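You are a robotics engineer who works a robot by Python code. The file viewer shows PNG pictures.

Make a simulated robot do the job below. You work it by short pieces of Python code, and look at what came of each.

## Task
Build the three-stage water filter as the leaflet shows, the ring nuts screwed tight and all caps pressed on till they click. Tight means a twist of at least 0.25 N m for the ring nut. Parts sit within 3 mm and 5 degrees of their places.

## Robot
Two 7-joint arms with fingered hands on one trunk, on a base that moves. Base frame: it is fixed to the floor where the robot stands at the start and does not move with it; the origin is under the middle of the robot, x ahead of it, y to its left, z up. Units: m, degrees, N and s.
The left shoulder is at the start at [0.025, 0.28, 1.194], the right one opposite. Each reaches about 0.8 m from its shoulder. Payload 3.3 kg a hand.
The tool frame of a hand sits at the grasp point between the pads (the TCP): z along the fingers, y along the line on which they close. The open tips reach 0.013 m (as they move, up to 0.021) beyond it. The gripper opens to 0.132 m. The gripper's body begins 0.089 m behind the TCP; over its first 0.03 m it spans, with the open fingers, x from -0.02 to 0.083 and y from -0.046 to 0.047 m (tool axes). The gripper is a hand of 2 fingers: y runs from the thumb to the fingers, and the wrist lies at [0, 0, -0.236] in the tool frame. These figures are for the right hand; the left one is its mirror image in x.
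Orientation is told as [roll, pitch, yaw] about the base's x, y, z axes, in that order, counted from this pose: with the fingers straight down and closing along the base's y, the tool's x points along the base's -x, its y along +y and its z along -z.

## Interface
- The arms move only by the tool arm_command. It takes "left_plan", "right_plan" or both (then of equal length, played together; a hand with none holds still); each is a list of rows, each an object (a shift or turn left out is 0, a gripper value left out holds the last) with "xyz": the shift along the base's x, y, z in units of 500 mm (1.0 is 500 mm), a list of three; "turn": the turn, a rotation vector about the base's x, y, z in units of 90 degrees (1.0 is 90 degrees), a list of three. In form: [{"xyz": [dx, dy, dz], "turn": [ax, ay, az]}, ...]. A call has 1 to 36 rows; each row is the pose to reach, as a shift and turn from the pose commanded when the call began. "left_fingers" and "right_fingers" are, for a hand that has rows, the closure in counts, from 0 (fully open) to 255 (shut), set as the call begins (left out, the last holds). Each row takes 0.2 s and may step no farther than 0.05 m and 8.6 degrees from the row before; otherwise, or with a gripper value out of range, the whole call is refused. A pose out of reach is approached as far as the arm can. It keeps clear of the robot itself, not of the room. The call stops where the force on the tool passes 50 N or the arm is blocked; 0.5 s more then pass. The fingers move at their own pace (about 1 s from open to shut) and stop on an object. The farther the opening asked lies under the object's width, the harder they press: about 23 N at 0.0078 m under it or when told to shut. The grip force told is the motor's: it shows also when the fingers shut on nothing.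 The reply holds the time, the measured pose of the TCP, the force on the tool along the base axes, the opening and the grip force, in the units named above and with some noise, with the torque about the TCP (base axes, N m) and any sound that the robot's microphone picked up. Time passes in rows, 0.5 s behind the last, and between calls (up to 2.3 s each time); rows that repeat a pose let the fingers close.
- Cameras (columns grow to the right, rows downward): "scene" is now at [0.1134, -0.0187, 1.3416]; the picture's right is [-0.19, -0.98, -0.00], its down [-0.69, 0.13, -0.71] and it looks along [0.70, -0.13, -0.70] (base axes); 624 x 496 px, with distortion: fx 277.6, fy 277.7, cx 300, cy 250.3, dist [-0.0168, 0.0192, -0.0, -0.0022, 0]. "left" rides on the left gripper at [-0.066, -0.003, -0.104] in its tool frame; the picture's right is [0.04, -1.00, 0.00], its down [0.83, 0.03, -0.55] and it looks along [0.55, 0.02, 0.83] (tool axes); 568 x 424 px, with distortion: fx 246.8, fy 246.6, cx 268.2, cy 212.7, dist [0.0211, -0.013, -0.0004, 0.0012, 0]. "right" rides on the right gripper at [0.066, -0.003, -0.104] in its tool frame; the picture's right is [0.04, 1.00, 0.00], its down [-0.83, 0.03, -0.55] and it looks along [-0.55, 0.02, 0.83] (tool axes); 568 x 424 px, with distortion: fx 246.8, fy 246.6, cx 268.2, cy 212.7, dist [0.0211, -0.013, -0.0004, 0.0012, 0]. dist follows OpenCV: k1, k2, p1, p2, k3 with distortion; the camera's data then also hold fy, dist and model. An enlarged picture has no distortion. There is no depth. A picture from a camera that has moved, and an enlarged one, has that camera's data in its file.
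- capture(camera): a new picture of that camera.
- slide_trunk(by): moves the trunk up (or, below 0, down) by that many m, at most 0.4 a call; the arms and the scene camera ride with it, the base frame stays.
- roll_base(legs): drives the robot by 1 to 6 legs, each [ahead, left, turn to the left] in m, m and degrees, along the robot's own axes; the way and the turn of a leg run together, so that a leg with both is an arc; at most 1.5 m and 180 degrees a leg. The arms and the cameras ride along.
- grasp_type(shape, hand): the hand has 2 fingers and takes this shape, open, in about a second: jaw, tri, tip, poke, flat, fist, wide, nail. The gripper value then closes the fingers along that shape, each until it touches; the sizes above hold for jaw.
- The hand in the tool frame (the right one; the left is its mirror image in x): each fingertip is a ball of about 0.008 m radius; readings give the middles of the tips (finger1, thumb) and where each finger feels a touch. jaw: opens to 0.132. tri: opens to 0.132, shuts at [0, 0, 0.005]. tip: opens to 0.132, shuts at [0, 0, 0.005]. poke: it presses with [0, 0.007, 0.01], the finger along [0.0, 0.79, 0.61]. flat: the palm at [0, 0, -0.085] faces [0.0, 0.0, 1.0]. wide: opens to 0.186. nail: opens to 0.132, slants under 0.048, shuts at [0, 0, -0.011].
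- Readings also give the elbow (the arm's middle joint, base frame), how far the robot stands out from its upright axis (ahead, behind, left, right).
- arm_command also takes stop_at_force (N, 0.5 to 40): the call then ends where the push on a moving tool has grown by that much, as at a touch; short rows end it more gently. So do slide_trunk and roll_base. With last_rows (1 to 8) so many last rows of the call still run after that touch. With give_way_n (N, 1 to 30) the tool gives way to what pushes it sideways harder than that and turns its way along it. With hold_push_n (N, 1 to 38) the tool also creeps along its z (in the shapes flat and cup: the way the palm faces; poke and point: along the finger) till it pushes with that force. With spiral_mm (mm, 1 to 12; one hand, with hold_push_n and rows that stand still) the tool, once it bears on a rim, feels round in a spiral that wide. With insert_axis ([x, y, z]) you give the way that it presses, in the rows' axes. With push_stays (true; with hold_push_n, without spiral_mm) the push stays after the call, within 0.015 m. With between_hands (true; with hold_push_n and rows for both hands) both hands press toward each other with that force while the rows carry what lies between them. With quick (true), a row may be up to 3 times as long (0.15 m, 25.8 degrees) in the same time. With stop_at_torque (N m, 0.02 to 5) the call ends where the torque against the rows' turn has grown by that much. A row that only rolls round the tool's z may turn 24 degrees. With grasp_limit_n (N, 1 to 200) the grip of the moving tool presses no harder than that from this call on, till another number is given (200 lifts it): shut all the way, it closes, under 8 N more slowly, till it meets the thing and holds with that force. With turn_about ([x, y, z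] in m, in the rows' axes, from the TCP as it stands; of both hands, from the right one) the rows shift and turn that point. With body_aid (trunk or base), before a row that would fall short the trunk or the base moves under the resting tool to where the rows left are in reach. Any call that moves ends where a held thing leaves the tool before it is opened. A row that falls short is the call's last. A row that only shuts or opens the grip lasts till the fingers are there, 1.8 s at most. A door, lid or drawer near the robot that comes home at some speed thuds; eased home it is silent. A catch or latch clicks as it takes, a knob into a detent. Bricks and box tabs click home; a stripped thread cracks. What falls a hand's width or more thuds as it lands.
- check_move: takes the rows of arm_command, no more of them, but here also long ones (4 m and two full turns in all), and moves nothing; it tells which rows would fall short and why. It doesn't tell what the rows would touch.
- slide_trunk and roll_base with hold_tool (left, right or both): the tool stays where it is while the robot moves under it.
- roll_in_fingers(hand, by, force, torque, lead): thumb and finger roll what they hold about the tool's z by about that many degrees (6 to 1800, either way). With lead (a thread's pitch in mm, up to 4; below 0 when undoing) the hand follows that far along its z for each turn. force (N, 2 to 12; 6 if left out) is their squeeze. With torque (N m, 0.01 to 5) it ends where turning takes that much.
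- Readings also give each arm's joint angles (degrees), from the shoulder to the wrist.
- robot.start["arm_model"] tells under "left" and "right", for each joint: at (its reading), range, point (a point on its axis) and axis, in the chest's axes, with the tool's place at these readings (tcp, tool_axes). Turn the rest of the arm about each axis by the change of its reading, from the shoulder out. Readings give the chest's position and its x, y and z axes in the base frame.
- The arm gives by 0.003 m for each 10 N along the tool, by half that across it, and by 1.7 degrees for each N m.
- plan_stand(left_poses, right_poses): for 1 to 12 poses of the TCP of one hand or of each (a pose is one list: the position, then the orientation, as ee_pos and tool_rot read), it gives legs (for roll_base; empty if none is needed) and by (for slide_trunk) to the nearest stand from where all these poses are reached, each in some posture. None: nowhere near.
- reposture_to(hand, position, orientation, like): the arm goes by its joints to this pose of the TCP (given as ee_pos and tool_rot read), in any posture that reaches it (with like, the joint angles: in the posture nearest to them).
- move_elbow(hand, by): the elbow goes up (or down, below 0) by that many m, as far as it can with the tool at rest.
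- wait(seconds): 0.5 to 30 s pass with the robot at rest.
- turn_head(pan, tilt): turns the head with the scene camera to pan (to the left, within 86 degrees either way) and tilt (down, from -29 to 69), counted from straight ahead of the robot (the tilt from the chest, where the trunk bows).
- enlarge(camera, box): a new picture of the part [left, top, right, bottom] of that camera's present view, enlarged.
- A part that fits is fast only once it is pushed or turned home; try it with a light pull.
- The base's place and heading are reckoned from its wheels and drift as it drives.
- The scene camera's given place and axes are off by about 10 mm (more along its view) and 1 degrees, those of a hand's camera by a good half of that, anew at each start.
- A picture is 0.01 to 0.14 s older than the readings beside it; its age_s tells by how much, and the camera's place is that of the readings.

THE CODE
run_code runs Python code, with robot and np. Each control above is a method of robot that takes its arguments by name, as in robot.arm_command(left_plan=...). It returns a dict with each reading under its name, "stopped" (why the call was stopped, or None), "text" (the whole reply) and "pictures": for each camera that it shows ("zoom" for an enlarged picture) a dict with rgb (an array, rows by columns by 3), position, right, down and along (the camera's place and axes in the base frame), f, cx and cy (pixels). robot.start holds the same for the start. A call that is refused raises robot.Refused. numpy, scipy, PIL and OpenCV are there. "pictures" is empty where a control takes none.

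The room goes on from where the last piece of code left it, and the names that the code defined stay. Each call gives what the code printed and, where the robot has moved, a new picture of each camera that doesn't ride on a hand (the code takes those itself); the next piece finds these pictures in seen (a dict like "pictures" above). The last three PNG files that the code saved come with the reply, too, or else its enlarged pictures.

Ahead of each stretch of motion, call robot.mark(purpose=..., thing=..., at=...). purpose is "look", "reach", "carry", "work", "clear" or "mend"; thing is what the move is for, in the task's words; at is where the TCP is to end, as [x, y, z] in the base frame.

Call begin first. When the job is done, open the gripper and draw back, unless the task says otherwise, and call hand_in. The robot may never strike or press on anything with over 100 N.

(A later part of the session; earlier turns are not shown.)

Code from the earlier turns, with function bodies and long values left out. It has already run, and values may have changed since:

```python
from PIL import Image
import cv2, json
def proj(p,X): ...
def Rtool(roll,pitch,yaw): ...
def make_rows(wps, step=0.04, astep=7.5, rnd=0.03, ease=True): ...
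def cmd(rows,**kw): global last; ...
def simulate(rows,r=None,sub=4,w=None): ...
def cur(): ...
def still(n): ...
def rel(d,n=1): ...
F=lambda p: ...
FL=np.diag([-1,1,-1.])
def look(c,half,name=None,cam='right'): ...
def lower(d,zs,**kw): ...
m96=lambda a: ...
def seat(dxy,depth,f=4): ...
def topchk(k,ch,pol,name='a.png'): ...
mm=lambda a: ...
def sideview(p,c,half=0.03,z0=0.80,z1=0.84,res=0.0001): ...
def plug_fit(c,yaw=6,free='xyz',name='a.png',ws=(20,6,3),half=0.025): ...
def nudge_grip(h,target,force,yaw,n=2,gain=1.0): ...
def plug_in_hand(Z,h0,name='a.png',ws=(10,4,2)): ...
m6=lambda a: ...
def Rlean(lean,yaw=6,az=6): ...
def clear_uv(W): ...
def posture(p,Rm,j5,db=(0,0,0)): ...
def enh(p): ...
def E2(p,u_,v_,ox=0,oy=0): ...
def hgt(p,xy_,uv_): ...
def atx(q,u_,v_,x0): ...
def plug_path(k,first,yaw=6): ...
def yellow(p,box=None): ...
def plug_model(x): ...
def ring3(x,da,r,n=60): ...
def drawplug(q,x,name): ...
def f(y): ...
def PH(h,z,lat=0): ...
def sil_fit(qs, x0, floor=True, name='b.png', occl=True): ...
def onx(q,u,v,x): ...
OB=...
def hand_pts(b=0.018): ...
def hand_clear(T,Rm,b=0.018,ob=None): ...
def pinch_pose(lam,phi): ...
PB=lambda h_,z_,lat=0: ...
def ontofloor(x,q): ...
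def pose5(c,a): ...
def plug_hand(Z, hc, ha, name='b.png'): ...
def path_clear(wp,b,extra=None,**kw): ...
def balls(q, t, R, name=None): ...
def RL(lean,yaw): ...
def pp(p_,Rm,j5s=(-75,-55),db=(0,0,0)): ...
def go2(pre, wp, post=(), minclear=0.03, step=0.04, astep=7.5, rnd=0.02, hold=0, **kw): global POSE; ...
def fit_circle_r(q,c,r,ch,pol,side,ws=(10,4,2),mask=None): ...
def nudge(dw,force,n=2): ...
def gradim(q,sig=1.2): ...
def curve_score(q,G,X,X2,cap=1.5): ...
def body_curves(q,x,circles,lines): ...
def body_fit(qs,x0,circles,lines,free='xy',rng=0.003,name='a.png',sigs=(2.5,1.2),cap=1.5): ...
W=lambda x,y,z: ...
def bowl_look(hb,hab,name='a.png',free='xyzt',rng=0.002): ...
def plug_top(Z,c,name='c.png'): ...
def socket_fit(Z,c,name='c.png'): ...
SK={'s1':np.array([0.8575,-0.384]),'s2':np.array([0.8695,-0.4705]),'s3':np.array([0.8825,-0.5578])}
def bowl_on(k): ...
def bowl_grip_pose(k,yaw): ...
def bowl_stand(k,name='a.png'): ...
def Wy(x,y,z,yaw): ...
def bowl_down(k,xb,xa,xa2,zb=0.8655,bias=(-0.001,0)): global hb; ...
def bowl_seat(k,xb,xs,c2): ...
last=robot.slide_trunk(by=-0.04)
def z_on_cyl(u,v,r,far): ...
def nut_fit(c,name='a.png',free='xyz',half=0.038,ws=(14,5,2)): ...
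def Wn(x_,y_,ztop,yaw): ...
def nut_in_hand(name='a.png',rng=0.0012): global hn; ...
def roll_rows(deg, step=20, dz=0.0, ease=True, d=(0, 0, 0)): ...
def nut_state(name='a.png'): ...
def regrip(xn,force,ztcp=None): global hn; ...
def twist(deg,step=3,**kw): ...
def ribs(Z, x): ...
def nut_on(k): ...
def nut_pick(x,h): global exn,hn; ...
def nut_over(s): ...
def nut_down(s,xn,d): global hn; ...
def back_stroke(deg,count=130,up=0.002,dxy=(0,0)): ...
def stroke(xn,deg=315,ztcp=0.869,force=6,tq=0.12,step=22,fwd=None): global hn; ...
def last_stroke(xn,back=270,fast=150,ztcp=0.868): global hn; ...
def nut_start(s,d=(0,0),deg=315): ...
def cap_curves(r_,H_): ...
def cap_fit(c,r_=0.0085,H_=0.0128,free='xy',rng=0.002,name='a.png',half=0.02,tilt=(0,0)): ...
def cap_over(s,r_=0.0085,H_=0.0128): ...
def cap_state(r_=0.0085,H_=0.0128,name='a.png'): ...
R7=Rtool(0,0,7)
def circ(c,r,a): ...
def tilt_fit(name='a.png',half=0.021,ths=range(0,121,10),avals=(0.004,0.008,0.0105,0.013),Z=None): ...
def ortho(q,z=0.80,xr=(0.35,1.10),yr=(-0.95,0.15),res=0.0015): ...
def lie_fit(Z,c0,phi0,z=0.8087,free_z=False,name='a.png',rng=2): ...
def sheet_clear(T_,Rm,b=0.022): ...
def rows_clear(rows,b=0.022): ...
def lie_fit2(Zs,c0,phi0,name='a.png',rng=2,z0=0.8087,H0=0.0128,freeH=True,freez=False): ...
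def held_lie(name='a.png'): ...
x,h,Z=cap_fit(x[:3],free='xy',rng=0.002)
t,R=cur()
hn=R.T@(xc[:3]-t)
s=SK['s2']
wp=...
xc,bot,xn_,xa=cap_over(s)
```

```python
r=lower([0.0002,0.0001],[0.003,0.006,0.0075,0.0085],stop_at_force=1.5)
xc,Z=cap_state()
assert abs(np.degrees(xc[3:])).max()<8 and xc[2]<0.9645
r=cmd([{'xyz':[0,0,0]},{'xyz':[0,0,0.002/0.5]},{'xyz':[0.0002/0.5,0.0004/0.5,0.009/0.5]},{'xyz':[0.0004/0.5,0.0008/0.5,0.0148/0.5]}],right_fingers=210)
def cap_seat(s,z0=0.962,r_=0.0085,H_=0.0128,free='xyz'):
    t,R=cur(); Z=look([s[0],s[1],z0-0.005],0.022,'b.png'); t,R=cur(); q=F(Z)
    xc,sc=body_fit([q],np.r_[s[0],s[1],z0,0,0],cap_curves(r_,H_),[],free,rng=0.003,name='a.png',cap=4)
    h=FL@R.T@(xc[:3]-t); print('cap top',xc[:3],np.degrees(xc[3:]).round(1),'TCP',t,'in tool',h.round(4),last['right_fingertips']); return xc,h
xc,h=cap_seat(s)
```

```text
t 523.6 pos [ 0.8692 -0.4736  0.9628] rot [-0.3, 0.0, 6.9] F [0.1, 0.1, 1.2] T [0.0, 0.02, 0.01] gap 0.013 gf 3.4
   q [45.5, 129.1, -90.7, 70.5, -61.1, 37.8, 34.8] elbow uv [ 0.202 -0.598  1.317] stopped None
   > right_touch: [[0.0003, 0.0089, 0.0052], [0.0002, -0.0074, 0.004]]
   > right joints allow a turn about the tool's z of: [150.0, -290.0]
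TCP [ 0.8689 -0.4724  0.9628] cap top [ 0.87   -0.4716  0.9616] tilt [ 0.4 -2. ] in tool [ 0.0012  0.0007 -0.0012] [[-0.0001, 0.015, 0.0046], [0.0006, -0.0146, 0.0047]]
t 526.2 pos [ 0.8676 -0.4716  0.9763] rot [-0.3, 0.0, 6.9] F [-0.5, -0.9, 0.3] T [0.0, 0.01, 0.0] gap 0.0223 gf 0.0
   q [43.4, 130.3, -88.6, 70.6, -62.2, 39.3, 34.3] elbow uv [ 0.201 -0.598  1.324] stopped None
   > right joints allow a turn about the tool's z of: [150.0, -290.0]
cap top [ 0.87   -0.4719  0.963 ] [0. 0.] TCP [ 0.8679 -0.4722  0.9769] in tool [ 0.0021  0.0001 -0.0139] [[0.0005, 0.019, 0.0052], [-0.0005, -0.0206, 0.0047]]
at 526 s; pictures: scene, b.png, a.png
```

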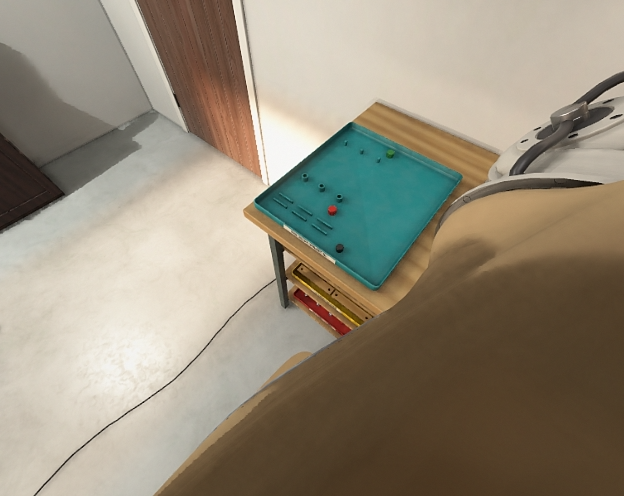

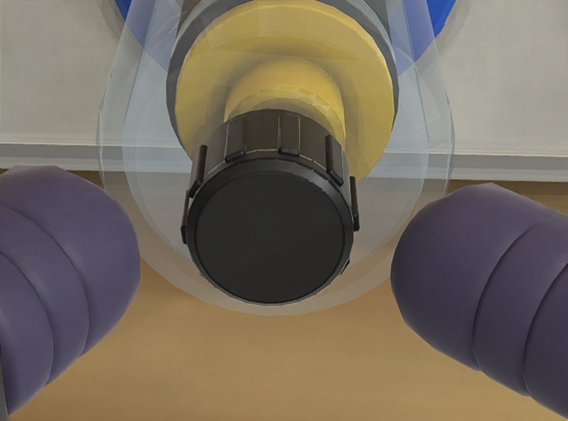

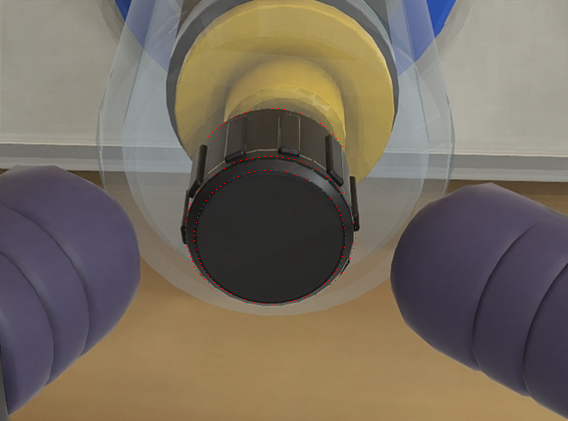

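```python
robot.mark(purpose='work',thing='press the second black cap on till it clicks, with the shut fingertips on its top',at=[0.870,-0.472,0.973])
def top_press(h,F_=20,n=9):
    t,R=cur(); d=R@FL@np.array([h[0]-0.0002,h[1]+0.0003,0]); d[2]=max(0,0.0155+h[2])
    cmd(rel(d),right_fingers=255,grasp_limit_n=15)
    r=cmd(still(n),hold_push_n=F_); print(r['right_fingertips']); return r
r=top_press(h)
t,R=cur(); Z=look([s[0],s[1],0.957],0.022,'b.png'); t,R=cur(); print(t)
r=cmd([{'xyz':[0,0,0.008/0.5]}])
```

```text
t 526.8 pos [ 0.8692 -0.4733  0.9798] rot [-0.3, 0.1, 6.9] F [-0.3, 0.2, -0.1] T [0.0, -0.01, 0.0] gap 0.0082 gf 0.1
   q [42.7, 129.8, -88.5, 69.6, -62.2, 40.0, 33.9] elbow uv [ 0.199 -0.596  1.324] stopped None
   > right joints allow a turn about the tool's z of: [150.0, -290.0]
t 529.2 pos [ 0.8692 -0.4732  0.9739] rot [-0.4, -0.1, 6.8] F [-0.9, 0.5, 18.2] T [-0.01, 0.06, -0.02] gap 0.0 gf 15.2
   q [43.9, 129.0, -89.6, 69.1, -61.6, 39.3, 34.2] elbow uv [ 0.205 -0.595  1.321] stopped None
   > right_mean force: [-0.21, 1.05, 16.42]
   > right joints allow a turn about the tool's z of: [150.0, -290.0]
   > heard: snap
[[-0.0003, 0.003, 0.003], [0.0001, -0.0067, 0.0044]]
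[ 0.8701 -0.4726  0.972 ]
t 529.9 pos [ 0.8709 -0.4724  0.9747] rot [-0.2, 0.2, 6.9] F [0.5, -1.9, 2.3] T [-0.03, 0.05, 0.02] gap 0.0 gf 5.5
   q [43.5, 129.5, -89.0, 69.8, -62.0, 39.3, 34.3] elbow uv [ 0.201 -0.596  1.322] stopped None
   > right joints allow a turn about the tool's z of: [150.0, -290.0]
at 530 s; pictures: scene, b.png
```

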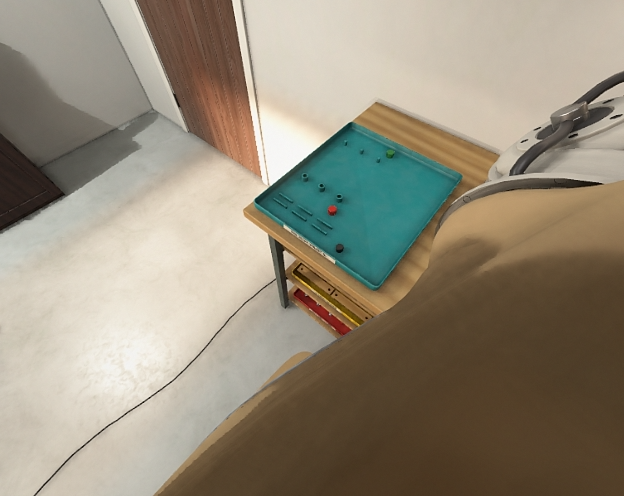

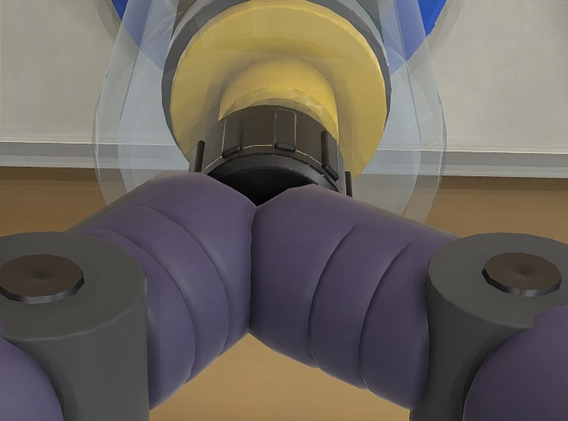

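```python
OB['s2k']=(0.870,-0.4715,0.009,0.961)
wp2=[(np.array([0.835,-0.46,0.982]),R7),(np.array([0.775,-0.405,0.935]),R7),(np.array([0.69,-0.305,0.878]),R7),(np.array([0.595,-0.222,0.853]),R7),(np.array([0.476,-0.167,0.846]),R7)]
rows=make_rows([(cur()[0]+[0,0,0.007],R7)]+wp2,0.04,7.5,0.02); o=simulate(rows)
for a in o: print(a[0].round(0),round(a[1],4),np.round(a[2],3))
print(robot.check_move(right_plan=rows)['text'][:300])
print(path_clear([(cur()[0]+[0,0,0.007],R7)]+wp2,0.022,step=0.04,astep=7.5,rnd=0.02))
```

```text
[ 45. 134. -86.  77. -63.  36.  37.] 0.0 [0.048 0.172 0.152]
[ 50. 137. -84.  90. -64.  29.  45.] 0.0 [0.056 0.159 0.134]
[ 53. 138. -84. 100. -64.  23.  53.] 0.0 [0.071 0.16  0.108]
[ 56. 137. -84. 108. -64.  18.  60.] 0.0 [0.084 0.166 0.088]
[ 57. 134. -83. 114. -63.  13.  68.] 0.0 [0.092 0.177 0.08 ]
[ 58. 130. -83. 120. -63.   9.  77.] 0.0 [0.093 0.192 0.082]
[ 58. 125. -82. 124. -64.   4.  85.] 0.0 [0.094 0.212 0.093]
[ 58. 119. -80. 127. -65.   0.  93.] 0.0 [0.098 0.236 0.1  ]
[ 57. 113. -77. 131. -68.  -3. 103.] 0.0 [0.108 0.264 0.095]
[ 57. 105. -74. 133. -72.  -6. 112.] 0.0 [0.124 0.3   0.086]
[ 57.  96. -71. 135. -77.  -8. 122.] 0.0 [0.146 0.342 0.082]
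[ 81.  87. -92. 137. -82. -10. 133.] 0.0 [0.164 0.365 0.09 ]
[  87.   78. -100.  139.  -82.  -11.  144.] 0.0 [0.167 0.367 0.115]
[  88.   68. -101.  139.  -82.  -11.  154.] 0.0 [0.172 0.367 0.139]
[  88.   64. -101.  138.  -82.  -11.  157.] 0.0 [0.174 0.367 0.148]
every row is in reach
right fingertips at the last pose, as now bent (base frame): [[0.475, -0.162, 0.841], [0.476, -0.173, 0.841]]
{'s2': (0.0116, 0), 's2k': (0.0082, 0), 'cap3': (0.0146, 14)}
at 530 s; pictures: scene
```

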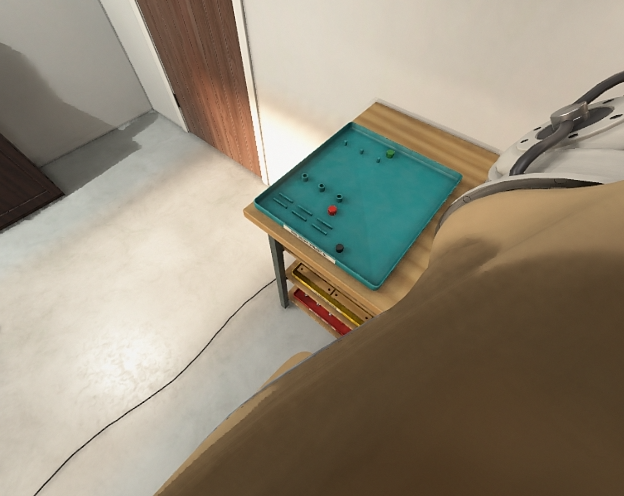

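```python
robot.mark(purpose='reach',thing='third black cap',at=[0.476,-0.167,0.845])
R20=Rtool(0,0,20)
wp2=[(np.array([0.835,-0.46,0.982]),R7),(np.array([0.775,-0.405,0.935]),R7),(np.array([0.69,-0.305,0.872]),Rtool(0,0,10)),(np.array([0.605,-0.228,0.845]),Rtool(0,0,15)),(np.array([0.476,-0.167,0.844]),R20)]
r=go2([[0,0,0.007]],wp2,right_fingers=200)
x,h,Z=cap_fit([0.475,-0.167,0.8172],rng=0.006,name=None)
x,h,Z=cap_fit(x[:3],free='xyz',rng=0.001)
```

```text
rows 16 min clear [0.048 0.159 0.079] err 0.0 end q [  87.   64. -100.  138.  -82.  -12.  144.] every row is in reach
t 533.8 pos [ 0.4728 -0.1665  0.8438] rot [0.0, 0.1, 20.3] F [0.2, 0.0, 0.6] T [-0.02, -0.02, 0.0] gap 0.0286 gf 0.1
   q [87.7, 63.7, -101.4, 137.9, -81.3, -12.1, 143.6] elbow uv [ 0.234 -0.333  1.187] stopped None
   > right joints allow a turn about the tool's z of: [30.0, -310.0]
cap top [ 0.4745 -0.1673  0.8172] [0. 0.] 166 in tool [ 0.0016 -0.002  -0.0247] TCP [ 0.4723 -0.166   0.8419]
cap top [ 0.4749 -0.1671  0.8162] [0. 0.] 167 in tool [ 0.002  -0.002  -0.0257] TCP [ 0.4723 -0.166   0.8419]
at 534 s; pictures: scene, a.png
```

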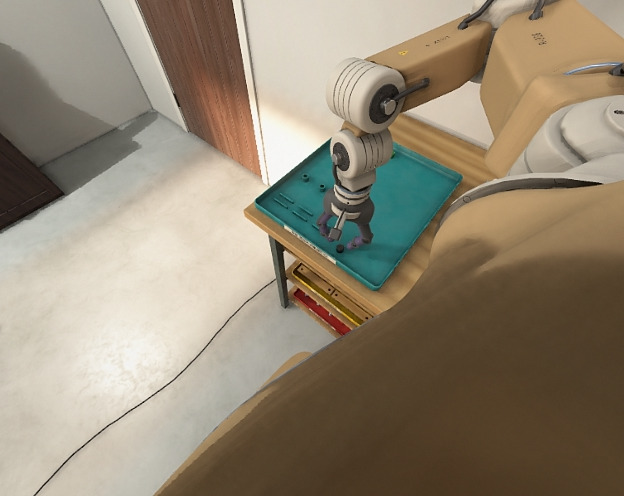

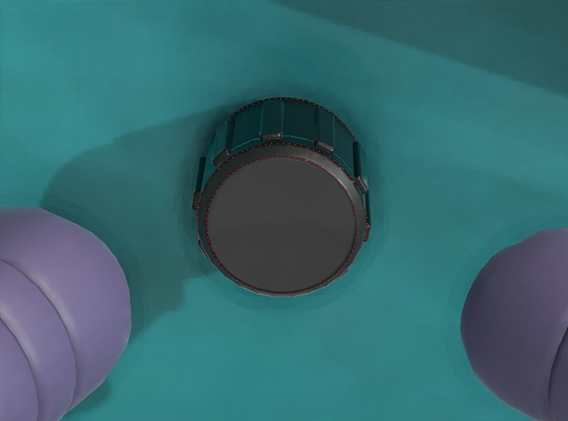

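```python
def pick_cap(x,h,r_=0.0085,H_=0.0128,depth=0.0014):
    t,R=cur(); d=R@FL@np.array([h[0]-0.0005,h[1]+0.0002,0]); dz=-h[2]-depth
    lower(d,[dz*0.5,dz*0.86,dz])
    x,h,Z=cap_fit(x[:3],r_,H_,free='xyz',rng=0.002); t,R=cur()
    bl=balls(F(Z),t,R,'b.png'); mid=(bl[0][0]+bl[1][0])/2; ca=proj(F(Z),np.r_[x[:2],t[2]-0.005])[0]; print('tips mid',mid.round(1),'cap axis',ca.round(1),'px/mm',round(bl[0][1]/8,1))
    return x,h
robot.mark(purpose='reach',thing='third black cap',at=[0.4745,-0.167,0.818])
x,h=pick_cap(x,h)
```

```text
t 534.9 pos [ 0.4764 -0.1684  0.8191] rot [0.1, 0.1, 20.3] F [0.1, -0.4, 0.3] T [0.02, 0.01, 0.0] gap 0.0286 gf 0.1
   q [88.7, 63.5, -109.4, 135.1, -75.1, -16.4, 139.8] elbow uv [ 0.236 -0.337  1.181] stopped None
   > right joints allow a turn about the tool's z of: [30.0, -310.0]
cap top [ 0.4751 -0.1679  0.8178] [0. 0.] 169 in tool [-0.0004  0.0011 -0.0015] TCP [ 0.4758 -0.1688  0.8193]
tips mid [260.  227.9] cap axis [274.  219.9] px/mm 10.5
at 535 s; pictures: scene, a.png, b.png
```

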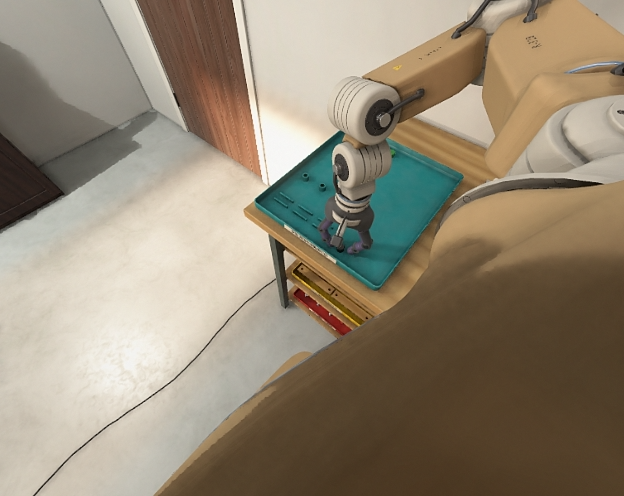

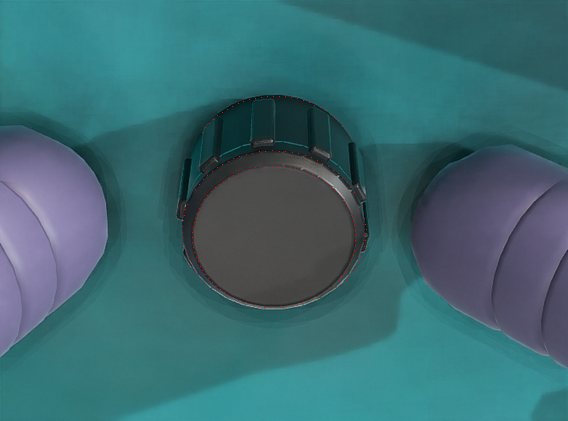

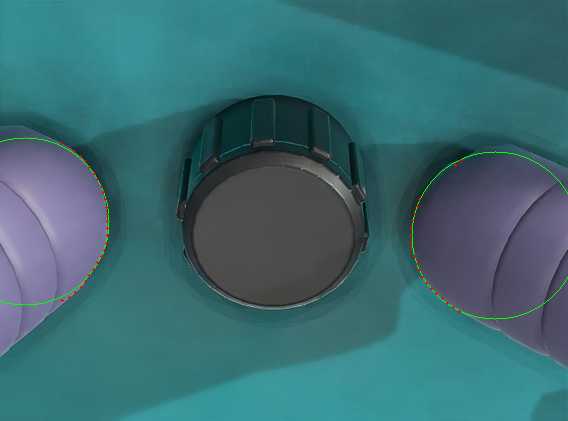

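```python
t,R=cur()
r=nudge(R@FL@np.array([-0.0008,0.001,0]),3,3)
OB.pop('cap3',None)
robot.mark(purpose='carry',thing='third black cap onto the first bowl',at=[0.8575,-0.384,0.964])
r=cmd([{'xyz':[0,0,0.005/0.5]},{'xyz':[0,0,0.015/0.5]},{'xyz':[0,0,0.028/0.5]}])
hn=FL@np.array([0.0005,0,-0.0013])
xc,Z=cap_state()
```

```text
t 536.0 pos [ 0.4758 -0.167   0.8192] rot [0.1, 0.1, 20.3] F [-0.3, -0.1, 1.9] T [0.01, 0.0, 0.03] gap 0.0136 gf 3.4
   q [88.6, 63.2, -109.3, 134.9, -75.0, -16.4, 139.8] elbow uv [ 0.237 -0.334  1.181] stopped None
   > right_mean force: [-0.46, 0.45, 1.77]
   > right_touch: [[0.0016, 0.0089, 0.0053], [0.0001, -0.0122, 0.0085]]
   > right joints allow a turn about the tool's z of: [30.0, -310.0]
t 537.0 pos [ 0.475  -0.1673  0.8469] rot [0.1, 0.1, 20.3] F [-0.5, -0.3, -0.2] T [0.01, -0.03, 0.02] gap 0.0125 gf 2.8
   q [99.2, 63.1, -116.3, 138.3, -74.2, -12.1, 142.8] elbow uv [ 0.233 -0.332  1.212] stopped None
   > right_touch: [[0.001, 0.0081, 0.0057], [0.0005, -0.0082, 0.0056]]
   > right joints allow a turn about the tool's z of: [30.0, -310.0]
TCP [ 0.4755 -0.1674  0.8464] cap top [ 0.4761 -0.1674  0.8451] tilt [-0.1  0.6] in tool [ 0.0005 -0.0003 -0.0013] [[0.0, 0.0141, 0.0056], [-0.0007, -0.015, 0.0041]]
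at 537 s; pictures: scene, b.png, a.png
```

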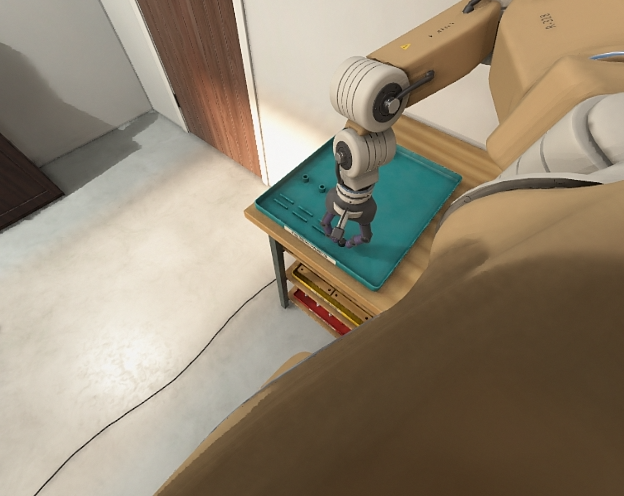

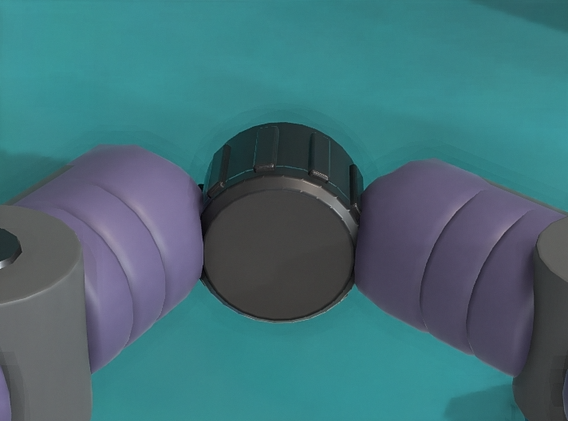

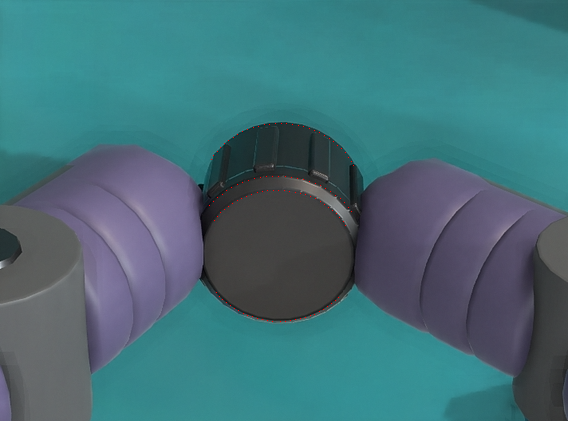

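```python
t,R=cur(); hn=R.T@(xc[:3]-t); print(hn)
s=SK['s1']
wp=[Wn(0.60,-0.195,0.846,15),Wn(0.70,-0.245,0.856,10),Wn(0.765,-0.325,0.915,7),Wn(s[0]-0.052,s[1]+0.016,0.963,7),Wn(s[0]-0.028,s[1]+0.003,0.977,7),Wn(s[0],s[1],0.974,7)]
rows=make_rows(wp,0.04,7.5,0.02); o=simulate(rows)
for a in o: print(a[0].round(0),round(a[1],4),np.round(a[2],3))
print(robot.check_move(right_plan=rows)['text'][:300])
print(path_clear(wp,0.015,extra=[np.r_[hn+np.array([0,0,0.0128]),0.0085]],step=0.04,astep=7.5,rnd=0.02))
```

```text
[-0.0005 -0.0003  0.0013]
[ 100.   69. -117.  138.  -75.  -12.  137.] 0.0 [0.148 0.365 0.145]
[ 102.   78. -117.  135.  -76.  -11.  128.] 0.0 [0.15  0.365 0.121]
[ 103.   87. -117.  131.  -78.  -10.  118.] 0.0 [0.155 0.362 0.097]
[ 105.   94. -116.  127.  -80.   -8.  108.] 0.0 [0.162 0.356 0.075]
[  99.  100. -108.  123.  -82.   -7.  100.] 0.0 [0.164 0.34  0.06 ]
[  96.  105. -104.  118.  -82.   -6.   91.] 0.0 [0.163 0.323 0.053]
[ 90. 109. -97. 113. -82.  -3.  84.] 0.0 [0.157 0.304 0.054]
[ 82. 114. -89. 111. -82.   1.  79.] 0.0 [0.142 0.277 0.067]
[ 77. 119. -84. 109. -81.   4.  73.] 0.0 [0.129 0.253 0.081]
[ 73. 123. -80. 104. -82.   8.  67.] 0.0 [0.114 0.234 0.094]
[ 67. 126. -75.  99. -82.  13.  60.] 0.0 [0.093 0.214 0.11 ]
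[ 61. 127. -72.  92. -82.  18.  52.] 0.0 [0.073 0.2   0.124]
[ 55. 125. -71.  78. -82.  22.  42.] 0.0 [0.064 0.206 0.126]
[ 52. 122. -71.  72. -81.  23.  38.] 0.0 [0.065 0.216 0.125]
every row is in reach
right fingertips at the last pose, as now bent (base frame): [[0.856, -0.369, 0.97], [0.859, -0.398, 0.97]]
{'part-s1': (0.01, 12), 's1': (0.0097, 12), 's1k': (0.0068, 13), 'part-s1k': (0.0042, 13)}
at 537 s; pictures: scene
```

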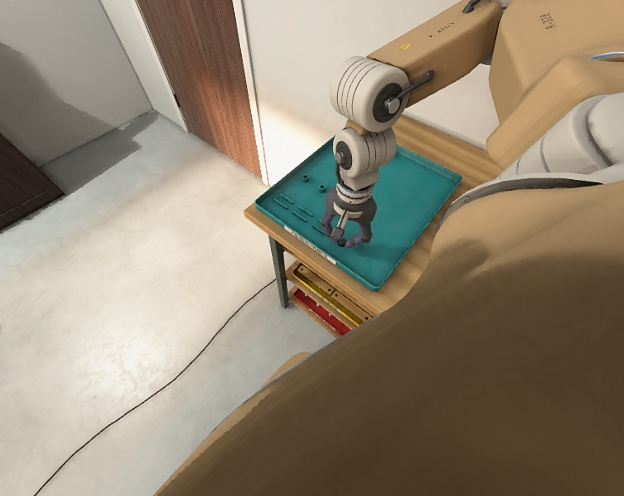

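```python
r=go2([],wp)
xc,bot,xn_,xa=cap_over(s)
```

```text
rows 14 min clear [0.064 0.2   0.053] err 0.0 end q [ 52. 122. -71.  72. -81.  23.  38.] every row is in reach
t 540.3 pos [ 0.8581 -0.3858  0.9753] rot [0.1, -0.3, 6.7] F [0.5, 0.1, -0.1] T [0.0, 0.0, -0.01] gap 0.0124 gf 3.3
   q [42.1, 125.9, -73.3, 77.4, -69.3, 31.1, 45.3] elbow uv [ 0.212 -0.58   1.32 ] stopped None
   > right_touch: [[0.0004, 0.0071, 0.0061], [-0.0004, -0.0099, 0.0048]]
   > right joints allow a turn about the tool's z of: [130.0, -300.0]
cap top [ 0.8575 -0.3852  0.9733] tilt [ 0.7 -0.7] bottom [ 0.8576 -0.3851  0.9605] in tool [ 0.0001 -0.0003 -0.0013] | nipple [ 0.857  -0.3847] plug [ 0.8585 -0.3848  0.9305] 0.16 | d [-0.0007  0.0003]
at 540 s; pictures: scene, a.png, b.png
```

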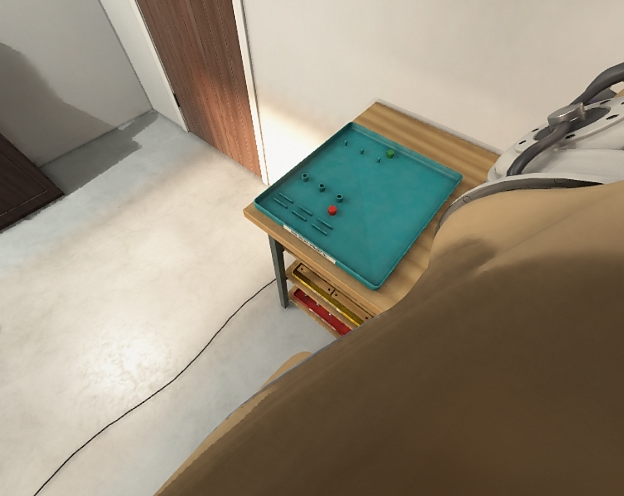

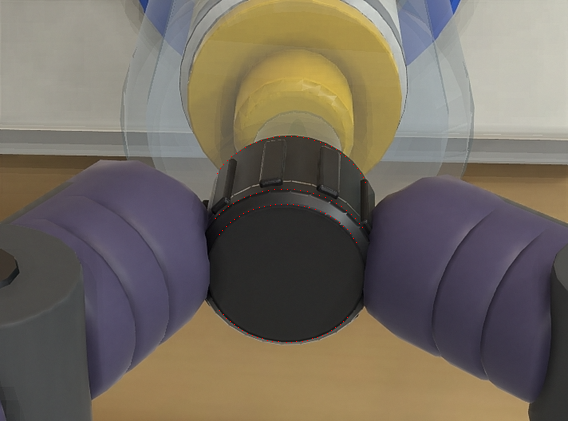

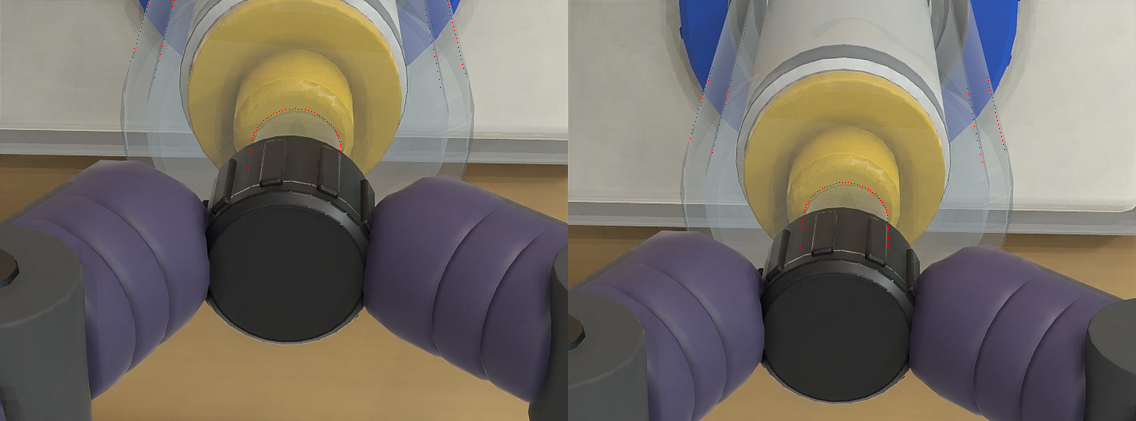

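```python
r=lower([0.0002,0.0005],[0.003,0.006,0.009,0.0105,0.0115],stop_at_force=1.5)
xc,Z=cap_state()
assert abs(np.degrees(xc[3:])).max()<8 and xc[2]<0.9645
r=cmd([{'xyz':[0,0,0]},{'xyz':[0,0,0.002/0.5]},{'xyz':[0,0,0.009/0.5]},{'xyz':[0.0003/0.5,0,0.016/0.5]}],right_fingers=210)
xc,h=cap_seat(s)
```

```text
t 541.6 pos [ 0.8579 -0.3832  0.9634] rot [0.0, -0.4, 6.7] F [0.3, -1.8, 0.4] T [0.01, 0.01, 0.02] gap 0.0119 gf 2.9
   q [43.6, 124.9, -74.9, 78.0, -68.2, 29.6, 46.3] elbow uv [ 0.217 -0.577  1.312] stopped None
   > right_touch: [[0.0001, 0.0078, 0.0038], [-0.0004, -0.0086, 0.0028]]
   > right joints allow a turn about the tool's z of: [130.0, -300.0]
TCP [ 0.8561 -0.382   0.9636] cap top [ 0.8563 -0.3831  0.9623] tilt [ 2.  -0.3] in tool [ 0.     -0.0011 -0.0013] [[0.0, 0.0141, 0.0056], [-0.0007, -0.015, 0.0041]]
t 543.4 pos [ 0.8575 -0.3838  0.9808] rot [0.0, -0.4, 6.7] F [0.6, -0.3, -0.3] T [0.04, -0.02, -0.02] gap 0.0223 gf 0.1
   q [41.3, 126.2, -72.1, 77.4, -69.9, 31.4, 45.4] elbow uv [ 0.209 -0.573  1.322] stopped None
   > right joints allow a turn about the tool's z of: [130.0, -300.0]
cap top [ 0.8556 -0.3835  0.9623] [0. 0.] TCP [ 0.8559 -0.3824  0.9804] in tool [-0.0006 -0.0011 -0.0181] [[-0.0001, 0.0194, 0.0052], [-0.0004, -0.0199, 0.0055]]
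at 543 s; pictures: scene, b.png, a.png
```

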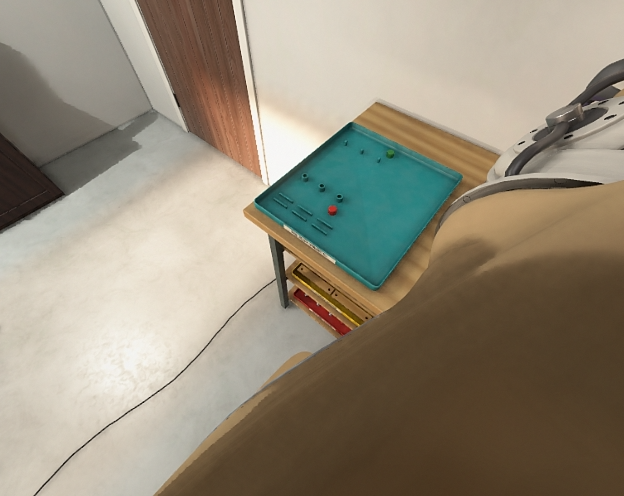

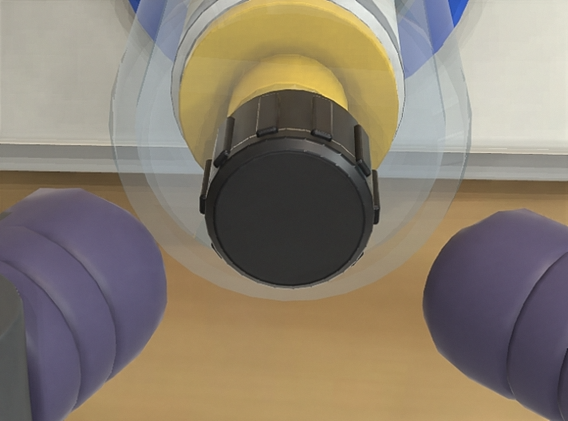

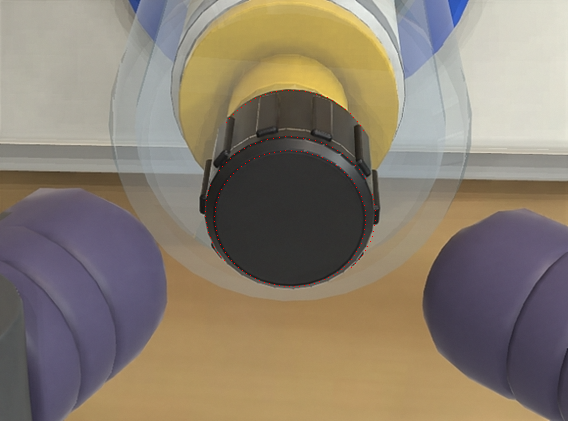

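```python
robot.mark(purpose='work',thing='press the third black cap on till it clicks, with the shut fingertips on its top',at=[0.857,-0.384,0.973])
def top_press(h,F_=20,n=9,gl=6):
    t,R=cur(); d=R@FL@np.array([h[0]-0.0002,h[1]+0.0003,0]); d[2]=0.0158+h[2]
    cmd(rel(d)*2,right_fingers=255,grasp_limit_n=gl)
    r=cmd(still(n),hold_push_n=F_); print(r['right_fingertips']); return r
r=top_press(h,gl=12)
t,R=cur(); Z=look([s[0],s[1],0.957],0.022,'b.png'); t,R=cur(); print(t)
r=cmd([{'xyz':[0,0,0.008/0.5]},{'xyz':[-0.001/0.5,0,0.016/0.5]}])
pr=robot.capture(camera='right')['pictures']['right']; Image.fromarray(cv2.resize(pr['rgb'],None,fx=2,fy=2,interpolation=cv2.INTER_CUBIC)).save('a.png')
Zr=look([0.8135,-0.343,0.845],0.025,'c.png')
```

```text
t 544.3 pos [ 0.8573 -0.3834  0.978 ] rot [0.0, -0.4, 6.7] F [0.0, 0.7, 0.3] T [0.03, 0.02, -0.01] gap 0.0006 gf 0.1
   q [41.9, 126.2, -72.7, 77.7, -69.6, 31.1, 45.5] elbow uv [ 0.214 -0.577  1.316] stopped None
   > right joints allow a turn about the tool's z of: [130.0, -300.0]
t 546.2 pos [ 0.857  -0.3856  0.9747] rot [-0.2, -0.9, 6.6] F [1.4, -3.6, 19.5] T [-0.11, 0.02, 0.01] gap 0.0005 gf 4.5
   q [42.0, 125.4, -73.4, 77.1, -69.1, 30.6, 45.6] elbow uv [ 0.215 -0.578  1.318] stopped None
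   > right_mean force: [0.74, -2.66, 17.1]
   > right_touch: [-, [0.0009, -0.0036, 0.0112]]
   > right joints allow a turn about the tool's z of: [130.0, -300.0]
   > heard: snap
[[-0.0005, 0.0069, 0.0049], [-0.0002, -0.0053, 0.0039]]
[ 0.856  -0.3854  0.9739]
t 547.1 pos [ 0.8545 -0.3841  0.9837] rot [0.0, -0.6, 6.8] F [0.1, -0.4, -0.3] T [0.04, 0.0, 0.07] gap 0.0005 gf 8.3
   q [41.5, 126.8, -71.8, 78.3, -70.2, 31.3, 45.7] elbow uv [ 0.211 -0.577  1.323] stopped None
   > right joints allow a turn about the tool's z of: [130.0, -300.0]
at 547 s; pictures: scene, b.png, a.png, c.png
```

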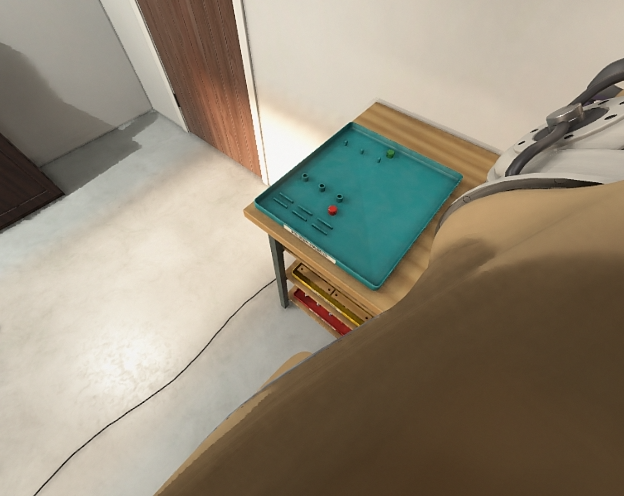

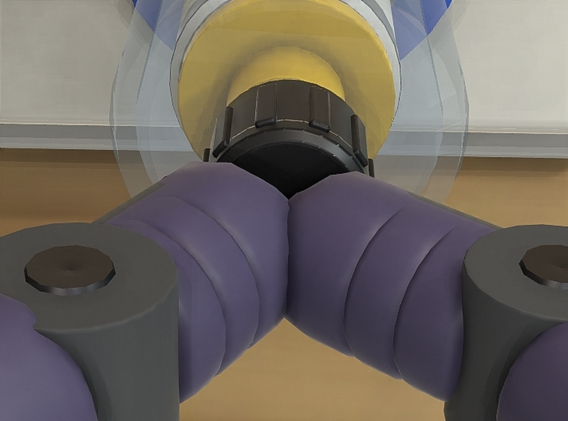

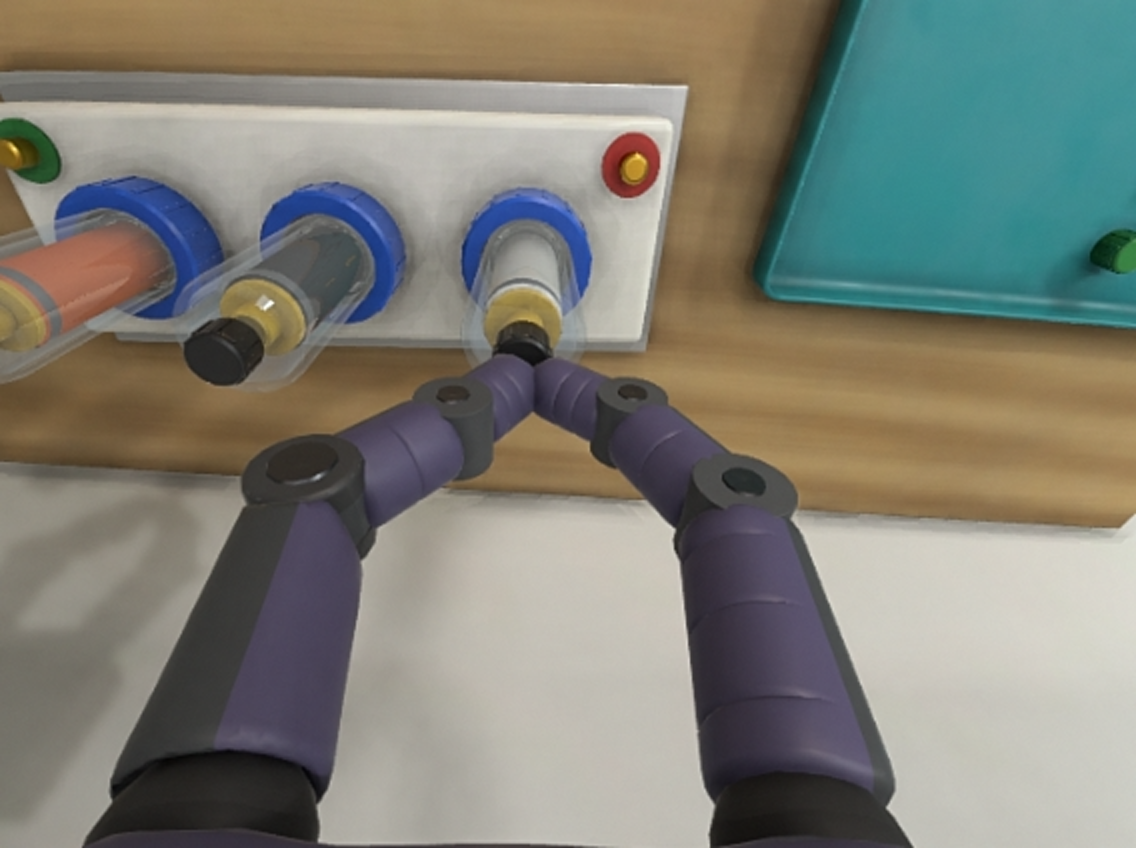

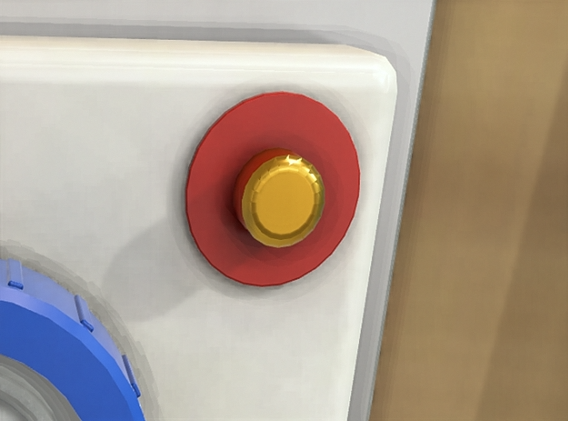

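```python
OB['s1k']=(0.8565,-0.384,0.009,0.961)
q=F(Zr)
for rp in (0.0055,0.006,0.0065):
  for hp in (0.009,0.0105,0.012):
    xr,sc=body_fit([q],np.r_[0.8135,-0.343,0.8403,0,0],[(0,0.0128,2,178),(hp-0.001,rp,2,178),(hp,rp-0.001,2,178),(0,rp,2,60)],[],'xy',rng=0.002,name=None,cap=4); print(rp,hp,xr[:3].round(4),round(sc))
R15=Rtool(0,0,12)
wp2=[(np.array([0.82,-0.368,0.982]),R7),(np.array([0.765,-0.32,0.925]),R7),(np.array([0.69,-0.24,0.858]),R7),(np.array([0.62,-0.16,0.846]),Rtool(0,0,10)),(np.array([0.543,-0.0845,0.846]),R15)]
rows=make_rows(wp2,0.04,7.5,0.02); o=simulate(rows)
for a in o: print(a[0].round(0),round(a[1],4),np.round(a[2],3))
print(robot.check_move(right_plan=rows)['text'][:300])
print(path_clear(wp2,0.024,step=0.04,astep=7.5,rnd=0.02))
```

```text
0.0055 0.009 [ 0.812  -0.3446  0.8403] 288
0.0055 0.0105 [ 0.8115 -0.3447  0.8403] 282
0.0055 0.012 [ 0.812  -0.3446  0.8403] 277
0.006 0.009 [ 0.8119 -0.3443  0.8403] 290
0.006 0.0105 [ 0.8118 -0.3444  0.8403] 292
0.006 0.012 [ 0.8117 -0.3446  0.8403] 288
0.0065 0.009 [ 0.812  -0.3448  0.8403] 275
0.0065 0.0105 [ 0.8118 -0.3449  0.8403] 266
0.0065 0.012 [ 0.8118 -0.3453  0.8403] 249
[ 44. 129. -70.  86. -71.  28.  51.] 0.0 [0.048 0.19  0.144]
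[ 49. 129. -71.  96. -71.  23.  59.] 0.0 [0.061 0.19  0.139]
[ 52. 127. -72. 103. -69.  18.  67.] 0.0 [0.076 0.199 0.131]
[ 54. 123. -74. 109. -68.  13.  75.] 0.0 [0.084 0.214 0.121]
[ 54. 119. -74. 113. -67.   9.  82.] 0.0 [0.09  0.234 0.11 ]
[ 54. 113. -74. 116. -67.   4.  89.] 0.0 [0.1   0.258 0.1  ]
[ 54. 107. -73. 117. -68.   0.  95.] 0.0 [0.115 0.288 0.091]
[ 54. 100. -70. 118. -72.  -2. 101.] 0.0 [0.133 0.322 0.085]
[ 55.  92. -66. 117. -78.  -5. 106.] 0.0 [0.154 0.358 0.083]
[ 71.  85. -79. 116. -82.  -6. 111.] 0.0 [0.17  0.367 0.093]
[ 82.  77. -91. 115. -82.  -6. 116.] 0.0 [0.171 0.367 0.114]
[ 86.  69. -94. 112. -82.  -6. 121.] 0.0 [0.173 0.367 0.134]
[ 86.  66. -94. 110. -82.  -5. 122.] 0.0 [0.175 0.367 0.141]
every row is in reach
right fingertips at the last pose, as now bent (base frame): [[0.544, -0.078, 0.841], [0.547, -0.09, 0.841]]
{'s1k': (0.0112, 0), 'red': (0.0131, 11)}
at 547 s; pictures: scene
```

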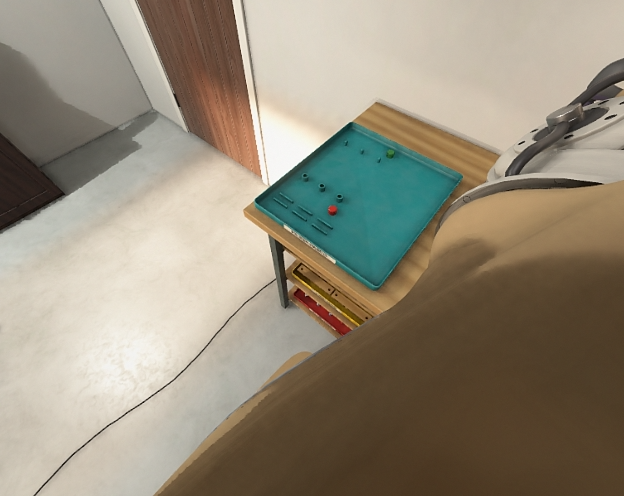

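```python
robot.mark(purpose='reach',thing='red cap',at=[0.543,-0.0845,0.846])
r=go2([],wp2,right_fingers=196)
Z=look([0.543,-0.0845,0.813],0.024,'b.png'); t,R=cur(); q=F(Z); res=[]
for r_ in (0.009,0.0095,0.010,0.0105):
    for H_ in (0.012,0.0135,0.015):
        xr,sc=body_fit([q],np.r_[0.544,-0.0845,0.8045+H_,0,0],cap_curves(r_,H_),[],'xy',rng=0.004,name=None,cap=4); res.append((round(sc),r_,H_,xr[:3].round(4)))
res.sort(key=lambda a:-a[0]); print(res[:6],t)
_,r_,H_,c_=res[0]; xr,sc=body_fit([q],np.r_[c_,0,0],cap_curves(r_,H_),[],'xy',rng=0.0005,name='a.png',cap=4)
```

```text
rows 13 min clear [0.048 0.19  0.083] err 0.0 end q [ 86.  66. -94. 110. -82.  -5. 122.] every row is in reach
t 550.2 pos [ 0.5461 -0.0857  0.8458] rot [0.0, 0.5, 12.0] F [0.1, -0.3, 0.1] T [0.02, 0.0, 0.01] gap 0.0304 gf 0.1
   q [85.2, 67.2, -92.9, 110.0, -82.4, -4.9, 121.0] elbow uv [ 0.24  -0.351  1.184] stopped None
   > right joints allow a turn about the tool's z of: [50.0, -290.0]
[(176, 0.01, 0.015, array([ 0.5432, -0.0846,  0.8195])), (170, 0.01, 0.0135, array([ 0.5437, -0.0843,  0.818 ])), (163, 0.01, 0.012, array([ 0.5443, -0.0844,  0.8165])), (153, 0.0105, 0.0135, array([ 0.5439, -0.084 ,  0.818 ])), (151, 0.0105, 0.012, array([ 0.5446, -0.084 ,  0.8165])), (142, 0.0105, 0.015, array([ 0.5433, -0.084 ,  0.8195]))] [ 0.5449 -0.0855  0.8458]
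at 550 s; pictures: scene, b.png, a.png
```

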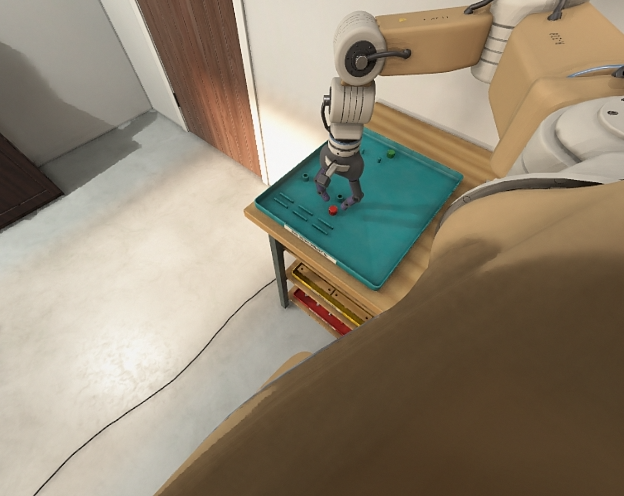

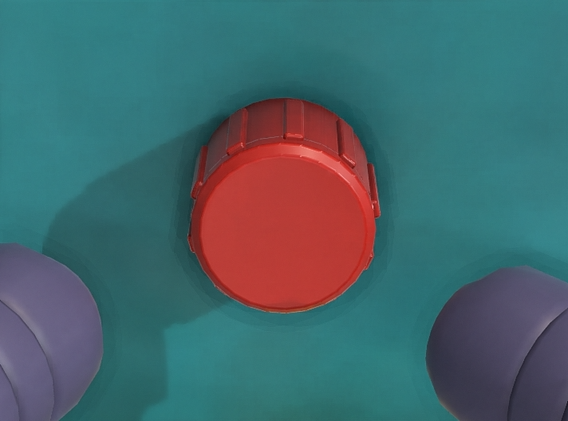

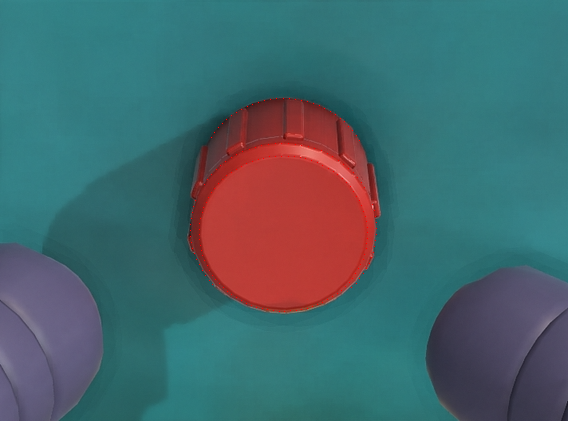

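```python
RC,HC=0.010,0.0145
x,h,Z=cap_fit([0.5433,-0.0846,0.819],RC,HC,free='xy',rng=0.001,name=None)
robot.mark(purpose='reach',thing='red cap',at=[0.543,-0.0845,0.820])
x,h=pick_cap(x,h,RC,HC,depth=0.001)
```

```text
cap top [ 0.5433 -0.0845  0.819 ] [0. 0.] 176 in tool [-0.001   0.0013 -0.0268] TCP [ 0.5449 -0.0855  0.8458]
t 551.3 pos [ 0.5431 -0.0848  0.819 ] rot [0.0, 0.5, 12.1] F [0.8, 0.4, 0.6] T [-0.04, -0.01, 0.04] gap 0.0304 gf 0.1
   q [85.4, 65.6, -100.5, 107.8, -75.1, -6.9, 119.9] elbow uv [ 0.237 -0.344  1.183] stopped None
   > right joints allow a turn about the tool's z of: [50.0, -290.0]
cap top [ 0.544  -0.0842  0.8196] [0. 0.] 175 in tool [ 0.0012  0.0005 -0.0002] TCP [ 0.543  -0.0849  0.8199]
tips mid [278.6 210.3] cap axis [285.8 218. ] px/mm 10.4
at 551 s; pictures: scene, a.png, b.png
```

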